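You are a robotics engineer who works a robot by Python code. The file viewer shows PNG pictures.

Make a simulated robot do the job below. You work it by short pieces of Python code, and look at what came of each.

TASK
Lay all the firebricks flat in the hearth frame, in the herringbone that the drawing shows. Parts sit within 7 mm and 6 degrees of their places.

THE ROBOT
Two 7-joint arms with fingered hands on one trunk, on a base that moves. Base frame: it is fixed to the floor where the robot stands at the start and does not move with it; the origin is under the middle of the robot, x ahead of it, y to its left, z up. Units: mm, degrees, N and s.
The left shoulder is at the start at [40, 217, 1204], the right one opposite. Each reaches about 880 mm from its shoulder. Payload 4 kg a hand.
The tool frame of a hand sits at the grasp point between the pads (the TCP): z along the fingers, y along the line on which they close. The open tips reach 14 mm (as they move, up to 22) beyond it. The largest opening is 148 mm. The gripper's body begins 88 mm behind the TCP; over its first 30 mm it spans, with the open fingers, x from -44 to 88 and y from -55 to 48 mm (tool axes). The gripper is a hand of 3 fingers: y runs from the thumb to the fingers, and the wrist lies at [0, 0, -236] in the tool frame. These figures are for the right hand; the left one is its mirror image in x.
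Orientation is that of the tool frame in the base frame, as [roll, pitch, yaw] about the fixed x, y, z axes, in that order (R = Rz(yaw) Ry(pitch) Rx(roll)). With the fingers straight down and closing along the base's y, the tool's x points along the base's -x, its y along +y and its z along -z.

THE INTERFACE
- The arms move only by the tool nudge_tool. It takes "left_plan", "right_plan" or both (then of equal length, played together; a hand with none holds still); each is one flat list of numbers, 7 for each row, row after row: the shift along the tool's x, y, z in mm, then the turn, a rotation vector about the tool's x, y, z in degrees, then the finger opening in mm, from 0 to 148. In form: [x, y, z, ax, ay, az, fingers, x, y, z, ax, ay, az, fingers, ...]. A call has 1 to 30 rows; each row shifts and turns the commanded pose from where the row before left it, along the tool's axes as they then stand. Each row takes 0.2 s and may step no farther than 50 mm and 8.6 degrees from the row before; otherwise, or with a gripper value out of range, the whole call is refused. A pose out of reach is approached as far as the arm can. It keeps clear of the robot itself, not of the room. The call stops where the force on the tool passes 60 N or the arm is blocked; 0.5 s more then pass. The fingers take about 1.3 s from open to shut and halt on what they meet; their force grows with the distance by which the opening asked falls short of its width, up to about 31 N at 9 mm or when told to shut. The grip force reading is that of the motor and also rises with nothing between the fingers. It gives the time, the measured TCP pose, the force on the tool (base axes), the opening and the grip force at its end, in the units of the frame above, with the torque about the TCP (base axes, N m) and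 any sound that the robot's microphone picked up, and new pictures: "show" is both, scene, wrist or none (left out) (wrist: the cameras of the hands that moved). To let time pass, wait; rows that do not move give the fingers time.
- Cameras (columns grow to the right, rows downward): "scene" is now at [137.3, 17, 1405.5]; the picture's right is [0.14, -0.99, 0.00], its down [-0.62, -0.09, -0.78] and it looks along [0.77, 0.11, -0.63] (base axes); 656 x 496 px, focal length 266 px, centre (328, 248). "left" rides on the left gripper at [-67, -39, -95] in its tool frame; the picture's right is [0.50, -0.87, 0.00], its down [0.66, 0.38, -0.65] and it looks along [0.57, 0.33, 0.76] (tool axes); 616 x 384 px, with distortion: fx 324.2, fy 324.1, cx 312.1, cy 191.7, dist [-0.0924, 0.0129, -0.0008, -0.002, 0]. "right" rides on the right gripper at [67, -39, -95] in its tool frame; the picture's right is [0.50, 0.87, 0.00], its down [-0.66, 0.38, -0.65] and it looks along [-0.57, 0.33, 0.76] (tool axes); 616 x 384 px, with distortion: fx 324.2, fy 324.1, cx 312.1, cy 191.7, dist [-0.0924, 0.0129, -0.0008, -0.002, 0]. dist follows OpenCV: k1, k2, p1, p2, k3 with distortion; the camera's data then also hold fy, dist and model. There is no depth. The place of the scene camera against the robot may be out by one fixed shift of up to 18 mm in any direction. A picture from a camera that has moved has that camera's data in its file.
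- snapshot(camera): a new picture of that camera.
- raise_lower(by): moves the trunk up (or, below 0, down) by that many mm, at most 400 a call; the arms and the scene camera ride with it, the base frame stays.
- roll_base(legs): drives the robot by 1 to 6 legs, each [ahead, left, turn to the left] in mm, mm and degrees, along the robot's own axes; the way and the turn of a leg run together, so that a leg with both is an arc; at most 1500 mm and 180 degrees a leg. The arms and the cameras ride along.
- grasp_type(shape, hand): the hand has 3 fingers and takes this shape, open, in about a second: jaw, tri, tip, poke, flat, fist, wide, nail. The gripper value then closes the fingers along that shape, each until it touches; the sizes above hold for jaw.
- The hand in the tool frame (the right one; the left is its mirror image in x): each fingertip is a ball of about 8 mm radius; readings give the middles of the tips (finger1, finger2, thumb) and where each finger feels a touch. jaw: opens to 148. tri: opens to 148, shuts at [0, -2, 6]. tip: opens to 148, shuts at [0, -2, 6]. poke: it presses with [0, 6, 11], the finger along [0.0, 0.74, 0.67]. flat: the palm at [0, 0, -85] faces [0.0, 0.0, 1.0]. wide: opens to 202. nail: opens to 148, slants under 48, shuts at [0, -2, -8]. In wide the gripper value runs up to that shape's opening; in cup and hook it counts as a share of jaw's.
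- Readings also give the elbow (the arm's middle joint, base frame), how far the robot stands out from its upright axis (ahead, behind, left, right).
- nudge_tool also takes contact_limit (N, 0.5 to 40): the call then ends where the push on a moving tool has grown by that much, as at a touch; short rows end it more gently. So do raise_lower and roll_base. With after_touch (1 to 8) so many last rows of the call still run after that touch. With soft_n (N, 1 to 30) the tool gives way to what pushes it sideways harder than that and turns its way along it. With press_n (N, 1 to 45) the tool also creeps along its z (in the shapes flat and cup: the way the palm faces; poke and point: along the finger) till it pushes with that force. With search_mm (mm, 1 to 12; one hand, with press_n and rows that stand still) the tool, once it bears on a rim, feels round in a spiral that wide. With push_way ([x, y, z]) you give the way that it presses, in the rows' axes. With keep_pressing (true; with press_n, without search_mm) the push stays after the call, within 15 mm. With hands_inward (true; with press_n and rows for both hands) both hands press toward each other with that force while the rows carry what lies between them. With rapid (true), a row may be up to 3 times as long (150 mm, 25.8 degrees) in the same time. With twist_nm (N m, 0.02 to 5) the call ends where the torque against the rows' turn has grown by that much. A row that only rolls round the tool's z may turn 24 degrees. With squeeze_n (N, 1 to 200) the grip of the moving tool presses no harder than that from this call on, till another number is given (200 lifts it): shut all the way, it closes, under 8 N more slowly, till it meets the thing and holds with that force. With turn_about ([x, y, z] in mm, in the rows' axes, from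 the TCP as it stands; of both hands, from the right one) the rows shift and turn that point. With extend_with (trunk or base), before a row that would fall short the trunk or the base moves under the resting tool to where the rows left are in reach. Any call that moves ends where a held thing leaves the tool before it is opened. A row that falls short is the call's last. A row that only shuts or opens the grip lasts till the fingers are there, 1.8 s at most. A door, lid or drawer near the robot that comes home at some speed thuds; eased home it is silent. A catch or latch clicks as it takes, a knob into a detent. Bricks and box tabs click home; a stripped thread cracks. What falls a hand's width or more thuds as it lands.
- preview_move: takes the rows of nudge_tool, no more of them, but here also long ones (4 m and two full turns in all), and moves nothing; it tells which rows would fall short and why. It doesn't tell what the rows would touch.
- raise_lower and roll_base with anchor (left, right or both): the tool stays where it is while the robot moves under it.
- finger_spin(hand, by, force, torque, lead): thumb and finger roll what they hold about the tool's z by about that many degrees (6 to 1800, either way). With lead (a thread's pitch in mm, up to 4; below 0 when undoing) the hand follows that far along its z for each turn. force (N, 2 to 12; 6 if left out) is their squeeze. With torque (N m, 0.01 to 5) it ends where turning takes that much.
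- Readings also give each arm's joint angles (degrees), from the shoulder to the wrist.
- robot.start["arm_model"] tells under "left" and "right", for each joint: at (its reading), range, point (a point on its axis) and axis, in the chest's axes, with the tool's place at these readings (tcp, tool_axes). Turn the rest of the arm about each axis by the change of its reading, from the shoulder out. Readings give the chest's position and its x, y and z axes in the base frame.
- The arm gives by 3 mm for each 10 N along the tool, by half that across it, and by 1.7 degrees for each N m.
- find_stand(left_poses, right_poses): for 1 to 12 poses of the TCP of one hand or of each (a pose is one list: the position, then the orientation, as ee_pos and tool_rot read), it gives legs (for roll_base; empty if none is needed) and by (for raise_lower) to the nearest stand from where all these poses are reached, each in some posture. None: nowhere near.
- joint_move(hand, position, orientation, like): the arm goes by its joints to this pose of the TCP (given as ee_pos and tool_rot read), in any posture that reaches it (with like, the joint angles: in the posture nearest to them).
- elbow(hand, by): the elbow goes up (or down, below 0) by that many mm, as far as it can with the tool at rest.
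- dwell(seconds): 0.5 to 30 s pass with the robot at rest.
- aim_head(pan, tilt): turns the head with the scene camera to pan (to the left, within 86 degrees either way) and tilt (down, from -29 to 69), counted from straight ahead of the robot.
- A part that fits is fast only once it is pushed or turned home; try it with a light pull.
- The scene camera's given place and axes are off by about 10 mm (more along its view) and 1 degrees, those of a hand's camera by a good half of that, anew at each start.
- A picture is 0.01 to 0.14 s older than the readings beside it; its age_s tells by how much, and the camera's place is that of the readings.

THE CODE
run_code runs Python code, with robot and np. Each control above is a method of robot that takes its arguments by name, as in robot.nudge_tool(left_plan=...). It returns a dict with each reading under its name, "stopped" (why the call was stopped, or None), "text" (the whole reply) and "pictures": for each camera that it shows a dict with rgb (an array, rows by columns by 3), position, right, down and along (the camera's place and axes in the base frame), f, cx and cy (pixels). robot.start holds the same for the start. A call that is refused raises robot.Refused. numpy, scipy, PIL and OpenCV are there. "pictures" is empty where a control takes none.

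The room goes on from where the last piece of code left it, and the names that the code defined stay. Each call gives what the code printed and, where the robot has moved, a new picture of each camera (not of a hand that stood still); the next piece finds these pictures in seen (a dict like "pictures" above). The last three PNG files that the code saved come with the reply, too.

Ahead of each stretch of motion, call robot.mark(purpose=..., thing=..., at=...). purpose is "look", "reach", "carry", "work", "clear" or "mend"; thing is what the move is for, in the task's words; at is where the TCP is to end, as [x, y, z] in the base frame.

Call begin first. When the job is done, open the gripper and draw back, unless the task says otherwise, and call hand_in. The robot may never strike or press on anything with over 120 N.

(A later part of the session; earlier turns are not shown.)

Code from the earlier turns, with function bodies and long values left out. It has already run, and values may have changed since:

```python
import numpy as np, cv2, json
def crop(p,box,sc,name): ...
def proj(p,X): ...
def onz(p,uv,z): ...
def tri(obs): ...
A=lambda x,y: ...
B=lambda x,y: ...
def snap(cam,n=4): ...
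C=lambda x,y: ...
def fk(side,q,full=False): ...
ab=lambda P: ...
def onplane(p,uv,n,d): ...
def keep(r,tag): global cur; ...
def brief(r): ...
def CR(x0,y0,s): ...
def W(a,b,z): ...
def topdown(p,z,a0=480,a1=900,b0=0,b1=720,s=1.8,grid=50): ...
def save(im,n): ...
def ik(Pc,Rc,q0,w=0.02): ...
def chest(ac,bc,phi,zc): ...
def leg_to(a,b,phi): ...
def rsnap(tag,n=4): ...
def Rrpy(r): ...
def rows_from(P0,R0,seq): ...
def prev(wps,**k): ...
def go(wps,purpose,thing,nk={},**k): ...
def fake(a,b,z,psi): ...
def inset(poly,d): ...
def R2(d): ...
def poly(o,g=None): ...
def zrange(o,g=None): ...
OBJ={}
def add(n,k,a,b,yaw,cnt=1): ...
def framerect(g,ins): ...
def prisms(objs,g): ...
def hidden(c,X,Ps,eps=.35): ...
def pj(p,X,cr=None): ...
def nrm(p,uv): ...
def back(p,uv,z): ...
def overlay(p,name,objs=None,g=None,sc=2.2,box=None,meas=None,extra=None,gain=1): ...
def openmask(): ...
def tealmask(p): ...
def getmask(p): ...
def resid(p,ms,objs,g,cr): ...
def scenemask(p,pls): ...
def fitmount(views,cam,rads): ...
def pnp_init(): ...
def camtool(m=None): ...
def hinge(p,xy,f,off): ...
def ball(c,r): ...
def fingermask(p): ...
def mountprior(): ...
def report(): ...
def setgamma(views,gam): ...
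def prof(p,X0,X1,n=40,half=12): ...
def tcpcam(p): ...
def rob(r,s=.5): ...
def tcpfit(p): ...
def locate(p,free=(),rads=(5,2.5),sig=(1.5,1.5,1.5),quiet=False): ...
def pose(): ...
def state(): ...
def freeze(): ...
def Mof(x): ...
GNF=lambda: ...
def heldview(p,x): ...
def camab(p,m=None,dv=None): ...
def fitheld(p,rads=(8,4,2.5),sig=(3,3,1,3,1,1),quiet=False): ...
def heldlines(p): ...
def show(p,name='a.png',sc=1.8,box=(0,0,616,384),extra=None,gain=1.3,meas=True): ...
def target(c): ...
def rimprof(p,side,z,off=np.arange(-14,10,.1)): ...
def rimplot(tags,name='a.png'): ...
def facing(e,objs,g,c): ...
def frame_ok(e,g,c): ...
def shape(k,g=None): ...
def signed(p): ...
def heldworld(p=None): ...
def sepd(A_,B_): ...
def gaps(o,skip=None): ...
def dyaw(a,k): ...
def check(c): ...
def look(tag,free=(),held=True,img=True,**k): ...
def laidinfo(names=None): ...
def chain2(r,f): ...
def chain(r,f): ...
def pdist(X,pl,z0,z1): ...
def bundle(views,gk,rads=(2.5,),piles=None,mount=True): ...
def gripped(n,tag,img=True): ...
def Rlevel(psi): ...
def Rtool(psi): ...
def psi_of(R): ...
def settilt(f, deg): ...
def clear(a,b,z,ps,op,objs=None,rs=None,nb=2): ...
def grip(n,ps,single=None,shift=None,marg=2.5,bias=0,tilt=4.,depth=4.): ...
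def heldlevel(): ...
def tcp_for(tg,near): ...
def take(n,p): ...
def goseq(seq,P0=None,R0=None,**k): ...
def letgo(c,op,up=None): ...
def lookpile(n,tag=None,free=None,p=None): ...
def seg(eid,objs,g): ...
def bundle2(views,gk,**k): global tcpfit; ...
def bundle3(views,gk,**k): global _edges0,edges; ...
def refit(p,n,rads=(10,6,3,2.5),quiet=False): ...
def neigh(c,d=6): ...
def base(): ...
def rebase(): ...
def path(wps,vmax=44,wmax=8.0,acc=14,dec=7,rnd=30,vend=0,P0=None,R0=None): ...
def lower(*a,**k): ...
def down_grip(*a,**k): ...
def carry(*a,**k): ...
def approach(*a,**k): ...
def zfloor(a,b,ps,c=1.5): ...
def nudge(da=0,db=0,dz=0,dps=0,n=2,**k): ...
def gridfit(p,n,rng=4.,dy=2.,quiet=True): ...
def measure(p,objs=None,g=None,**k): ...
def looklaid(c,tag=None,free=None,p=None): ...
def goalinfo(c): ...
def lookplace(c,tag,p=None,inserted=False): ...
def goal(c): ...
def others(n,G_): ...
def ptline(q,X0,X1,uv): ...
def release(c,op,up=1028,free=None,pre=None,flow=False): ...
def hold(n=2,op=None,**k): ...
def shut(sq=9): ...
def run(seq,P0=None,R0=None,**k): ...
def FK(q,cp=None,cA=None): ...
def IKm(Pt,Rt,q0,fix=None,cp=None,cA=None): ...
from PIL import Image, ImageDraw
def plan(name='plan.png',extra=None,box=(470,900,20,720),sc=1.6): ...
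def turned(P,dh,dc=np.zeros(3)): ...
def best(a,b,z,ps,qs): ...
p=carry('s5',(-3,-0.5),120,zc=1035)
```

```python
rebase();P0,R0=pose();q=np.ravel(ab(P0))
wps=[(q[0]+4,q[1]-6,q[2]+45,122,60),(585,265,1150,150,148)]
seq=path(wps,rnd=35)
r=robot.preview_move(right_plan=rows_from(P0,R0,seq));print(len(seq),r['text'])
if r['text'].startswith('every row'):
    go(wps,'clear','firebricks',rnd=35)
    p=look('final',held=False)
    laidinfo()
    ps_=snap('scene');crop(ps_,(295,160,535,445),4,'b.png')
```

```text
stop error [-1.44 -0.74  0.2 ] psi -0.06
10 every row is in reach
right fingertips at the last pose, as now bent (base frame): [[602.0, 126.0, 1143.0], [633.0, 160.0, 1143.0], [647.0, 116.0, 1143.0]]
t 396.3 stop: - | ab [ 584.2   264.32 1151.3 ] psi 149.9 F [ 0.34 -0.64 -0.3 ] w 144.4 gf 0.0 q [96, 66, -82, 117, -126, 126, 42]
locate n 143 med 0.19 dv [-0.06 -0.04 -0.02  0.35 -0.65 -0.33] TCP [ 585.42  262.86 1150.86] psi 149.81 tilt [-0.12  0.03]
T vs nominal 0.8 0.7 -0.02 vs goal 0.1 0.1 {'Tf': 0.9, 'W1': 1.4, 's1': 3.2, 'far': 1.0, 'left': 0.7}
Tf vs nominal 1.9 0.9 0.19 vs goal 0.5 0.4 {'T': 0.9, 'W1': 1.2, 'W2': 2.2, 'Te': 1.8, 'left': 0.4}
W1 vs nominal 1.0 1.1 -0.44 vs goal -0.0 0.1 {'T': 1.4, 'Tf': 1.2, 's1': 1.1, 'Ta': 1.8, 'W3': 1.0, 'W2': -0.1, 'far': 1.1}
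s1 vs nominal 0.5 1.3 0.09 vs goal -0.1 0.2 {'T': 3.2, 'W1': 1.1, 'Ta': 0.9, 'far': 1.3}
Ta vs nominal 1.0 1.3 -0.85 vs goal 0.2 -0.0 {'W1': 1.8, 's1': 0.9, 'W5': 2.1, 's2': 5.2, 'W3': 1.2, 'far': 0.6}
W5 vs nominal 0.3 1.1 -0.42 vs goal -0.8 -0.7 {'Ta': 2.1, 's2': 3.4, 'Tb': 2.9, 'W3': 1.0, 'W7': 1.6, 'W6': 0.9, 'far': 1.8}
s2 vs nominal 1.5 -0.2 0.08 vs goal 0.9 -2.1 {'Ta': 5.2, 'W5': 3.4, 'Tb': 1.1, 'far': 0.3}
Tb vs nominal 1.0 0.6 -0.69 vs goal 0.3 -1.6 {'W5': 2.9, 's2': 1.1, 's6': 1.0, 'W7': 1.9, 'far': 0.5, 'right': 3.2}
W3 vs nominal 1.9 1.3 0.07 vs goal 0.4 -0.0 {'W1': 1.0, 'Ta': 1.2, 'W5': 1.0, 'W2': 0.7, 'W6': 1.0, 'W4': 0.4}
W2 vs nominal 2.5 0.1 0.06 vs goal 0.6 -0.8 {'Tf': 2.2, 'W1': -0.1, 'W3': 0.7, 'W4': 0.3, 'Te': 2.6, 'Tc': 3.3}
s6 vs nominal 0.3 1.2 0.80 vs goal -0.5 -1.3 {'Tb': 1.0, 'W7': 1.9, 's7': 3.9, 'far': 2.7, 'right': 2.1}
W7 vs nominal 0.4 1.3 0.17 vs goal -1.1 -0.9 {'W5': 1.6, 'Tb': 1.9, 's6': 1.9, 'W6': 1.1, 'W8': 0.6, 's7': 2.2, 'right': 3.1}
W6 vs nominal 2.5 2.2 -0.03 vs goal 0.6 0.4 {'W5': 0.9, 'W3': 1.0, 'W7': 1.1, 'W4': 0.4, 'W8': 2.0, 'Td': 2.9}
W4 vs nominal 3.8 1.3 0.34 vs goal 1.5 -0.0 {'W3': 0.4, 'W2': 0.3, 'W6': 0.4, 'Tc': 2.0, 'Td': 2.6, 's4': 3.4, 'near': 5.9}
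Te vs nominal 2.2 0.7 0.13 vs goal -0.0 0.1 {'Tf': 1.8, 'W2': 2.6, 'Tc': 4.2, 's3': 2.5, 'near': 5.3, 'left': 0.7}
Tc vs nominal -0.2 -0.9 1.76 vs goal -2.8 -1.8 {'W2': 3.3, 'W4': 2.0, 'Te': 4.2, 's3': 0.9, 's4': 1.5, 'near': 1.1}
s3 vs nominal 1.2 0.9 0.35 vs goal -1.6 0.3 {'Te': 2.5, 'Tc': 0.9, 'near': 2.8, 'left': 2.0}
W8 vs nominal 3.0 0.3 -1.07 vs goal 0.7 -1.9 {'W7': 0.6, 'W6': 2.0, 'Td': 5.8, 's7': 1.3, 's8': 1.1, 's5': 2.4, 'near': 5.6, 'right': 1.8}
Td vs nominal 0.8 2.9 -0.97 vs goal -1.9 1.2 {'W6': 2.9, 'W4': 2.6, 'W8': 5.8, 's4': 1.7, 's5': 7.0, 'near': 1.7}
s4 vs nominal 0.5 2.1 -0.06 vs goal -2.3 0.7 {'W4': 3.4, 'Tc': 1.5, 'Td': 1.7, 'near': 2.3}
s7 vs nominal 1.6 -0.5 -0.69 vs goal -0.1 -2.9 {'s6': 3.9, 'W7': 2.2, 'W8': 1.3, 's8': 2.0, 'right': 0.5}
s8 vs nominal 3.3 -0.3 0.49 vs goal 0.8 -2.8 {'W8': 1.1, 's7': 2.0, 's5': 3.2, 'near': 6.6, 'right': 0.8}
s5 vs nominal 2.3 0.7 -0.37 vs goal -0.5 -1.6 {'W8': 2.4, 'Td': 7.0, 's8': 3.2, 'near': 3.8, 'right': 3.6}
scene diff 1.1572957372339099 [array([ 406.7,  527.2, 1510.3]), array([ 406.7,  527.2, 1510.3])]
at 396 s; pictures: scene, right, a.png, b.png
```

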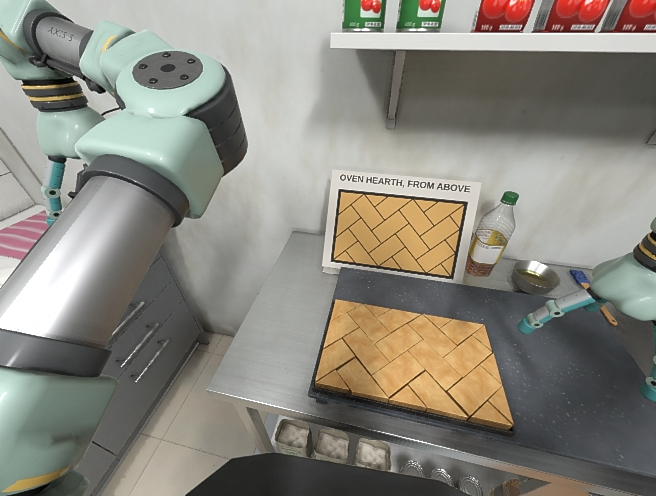

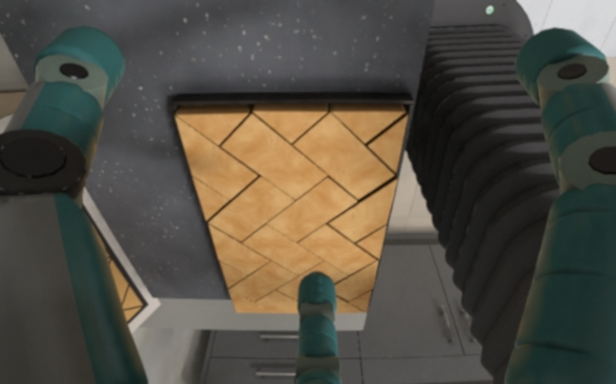

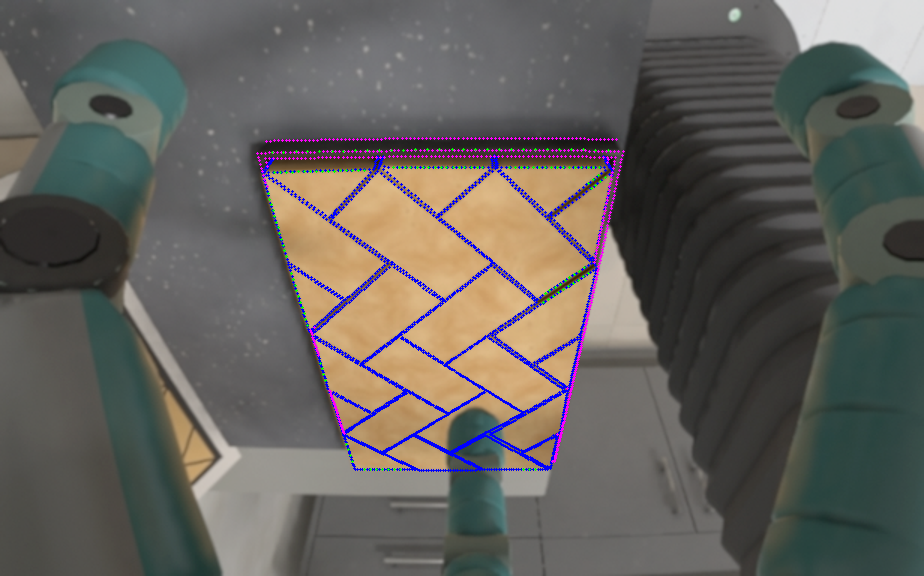

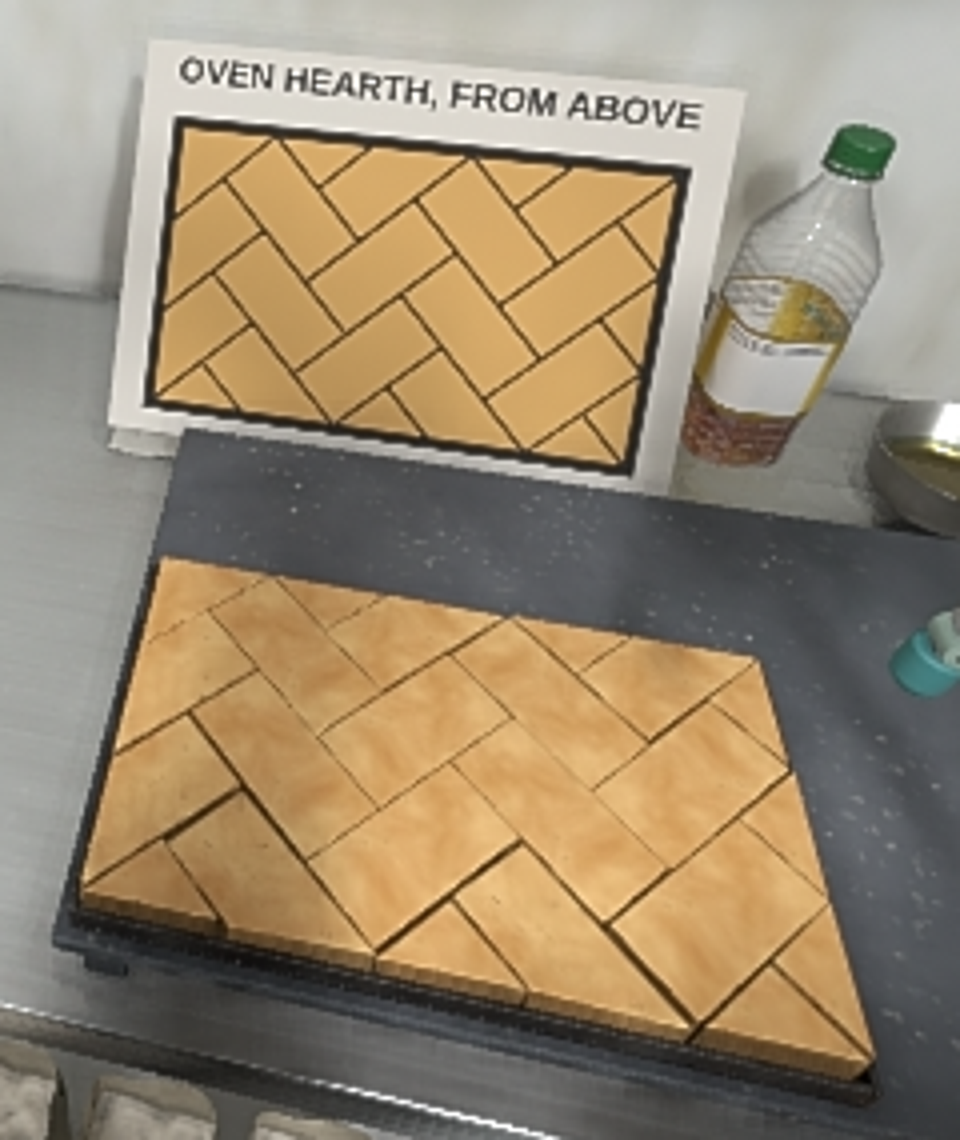

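```python
import cv2
img=np.asarray(ps_['rgb']).astype(np.uint8)
f4=lambda q:[(295+x/4,160+y/4) for x,y in q]
Wd_,Hd_=880,530
def rect(q):
    M=cv2.getPerspectiveTransform(np.float32(np.array(f4(q))-0.5),np.float32([(0,0),(Wd_,0),(Wd_,Hd_),(0,Hd_)]));return cv2.warpPerspective(img,M,(Wd_,Hd_),flags=cv2.INTER_CUBIC)
A_=rect([(184,127),(678,181),(623,462),(157,398)]);B_=rect([(161,557),(761,659),(877,1063),(82,888)])
Image.fromarray(np.vstack([A_,np.full((10,Wd_,3),255,np.uint8),B_])).save('cmp.png')
out=[]
for n,o in OBJ.items():
    t=target(n);d=np.linalg.norm(poly(o).mean(0)[:2]-poly(t).mean(0)[:2]);dy=(o['yaw']-t['yaw']+90)%180-90
    out.append((round(float(d),1),round(float(dy),1),n))
print(len(out),sorted(out)[::-1])
Image.fromarray(np.asarray(robot.start['pictures']['scene']['rgb']).astype(np.uint8)).save('start.png')
```

```text
23 [(4.0, 0.3, 'W4'), (3.4, 0.5, 's8'), (3.3, -0.0, 'W6'), (3.1, -1.1, 'W8'), (2.9, -1.0, 'Td'), (2.5, 0.1, 'W2'), (2.4, -0.4, 's5'), (2.3, 0.1, 'W3'), (2.3, 0.1, 'Te'), (2.2, 0.2, 'Tf'), (2.2, -0.1, 's4'), (1.8, -0.8, 'Ta'), (1.7, -0.7, 's7'), (1.5, 0.3, 's3'), (1.5, 0.1, 's2'), (1.5, -0.4, 'W1'), (1.3, 0.2, 'W7'), (1.3, 0.1, 's1'), (1.3, -0.7, 'Tb'), (1.2, 0.8, 's6'), (1.1, -0.4, 'W5'), (1.0, -0.0, 'T'), (0.8, 1.8, 'Tc')]
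at 396 s; pictures: cmp.png, start.png
```

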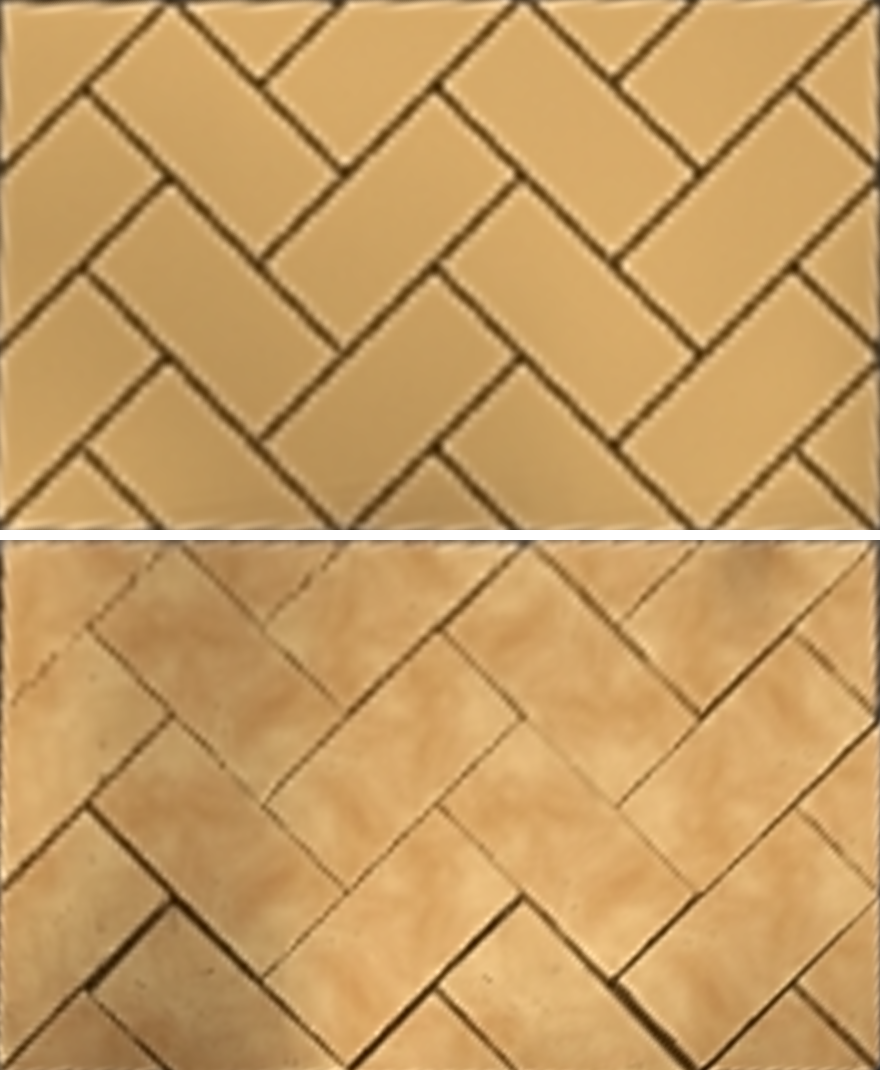

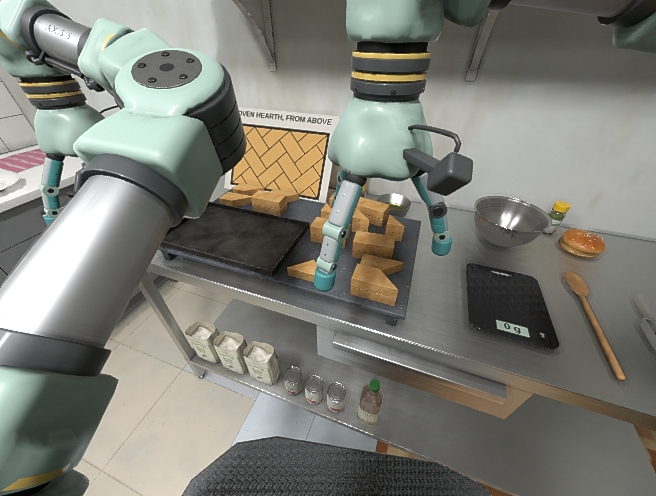

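Request:
hand_in()

```text
Handed in.
```

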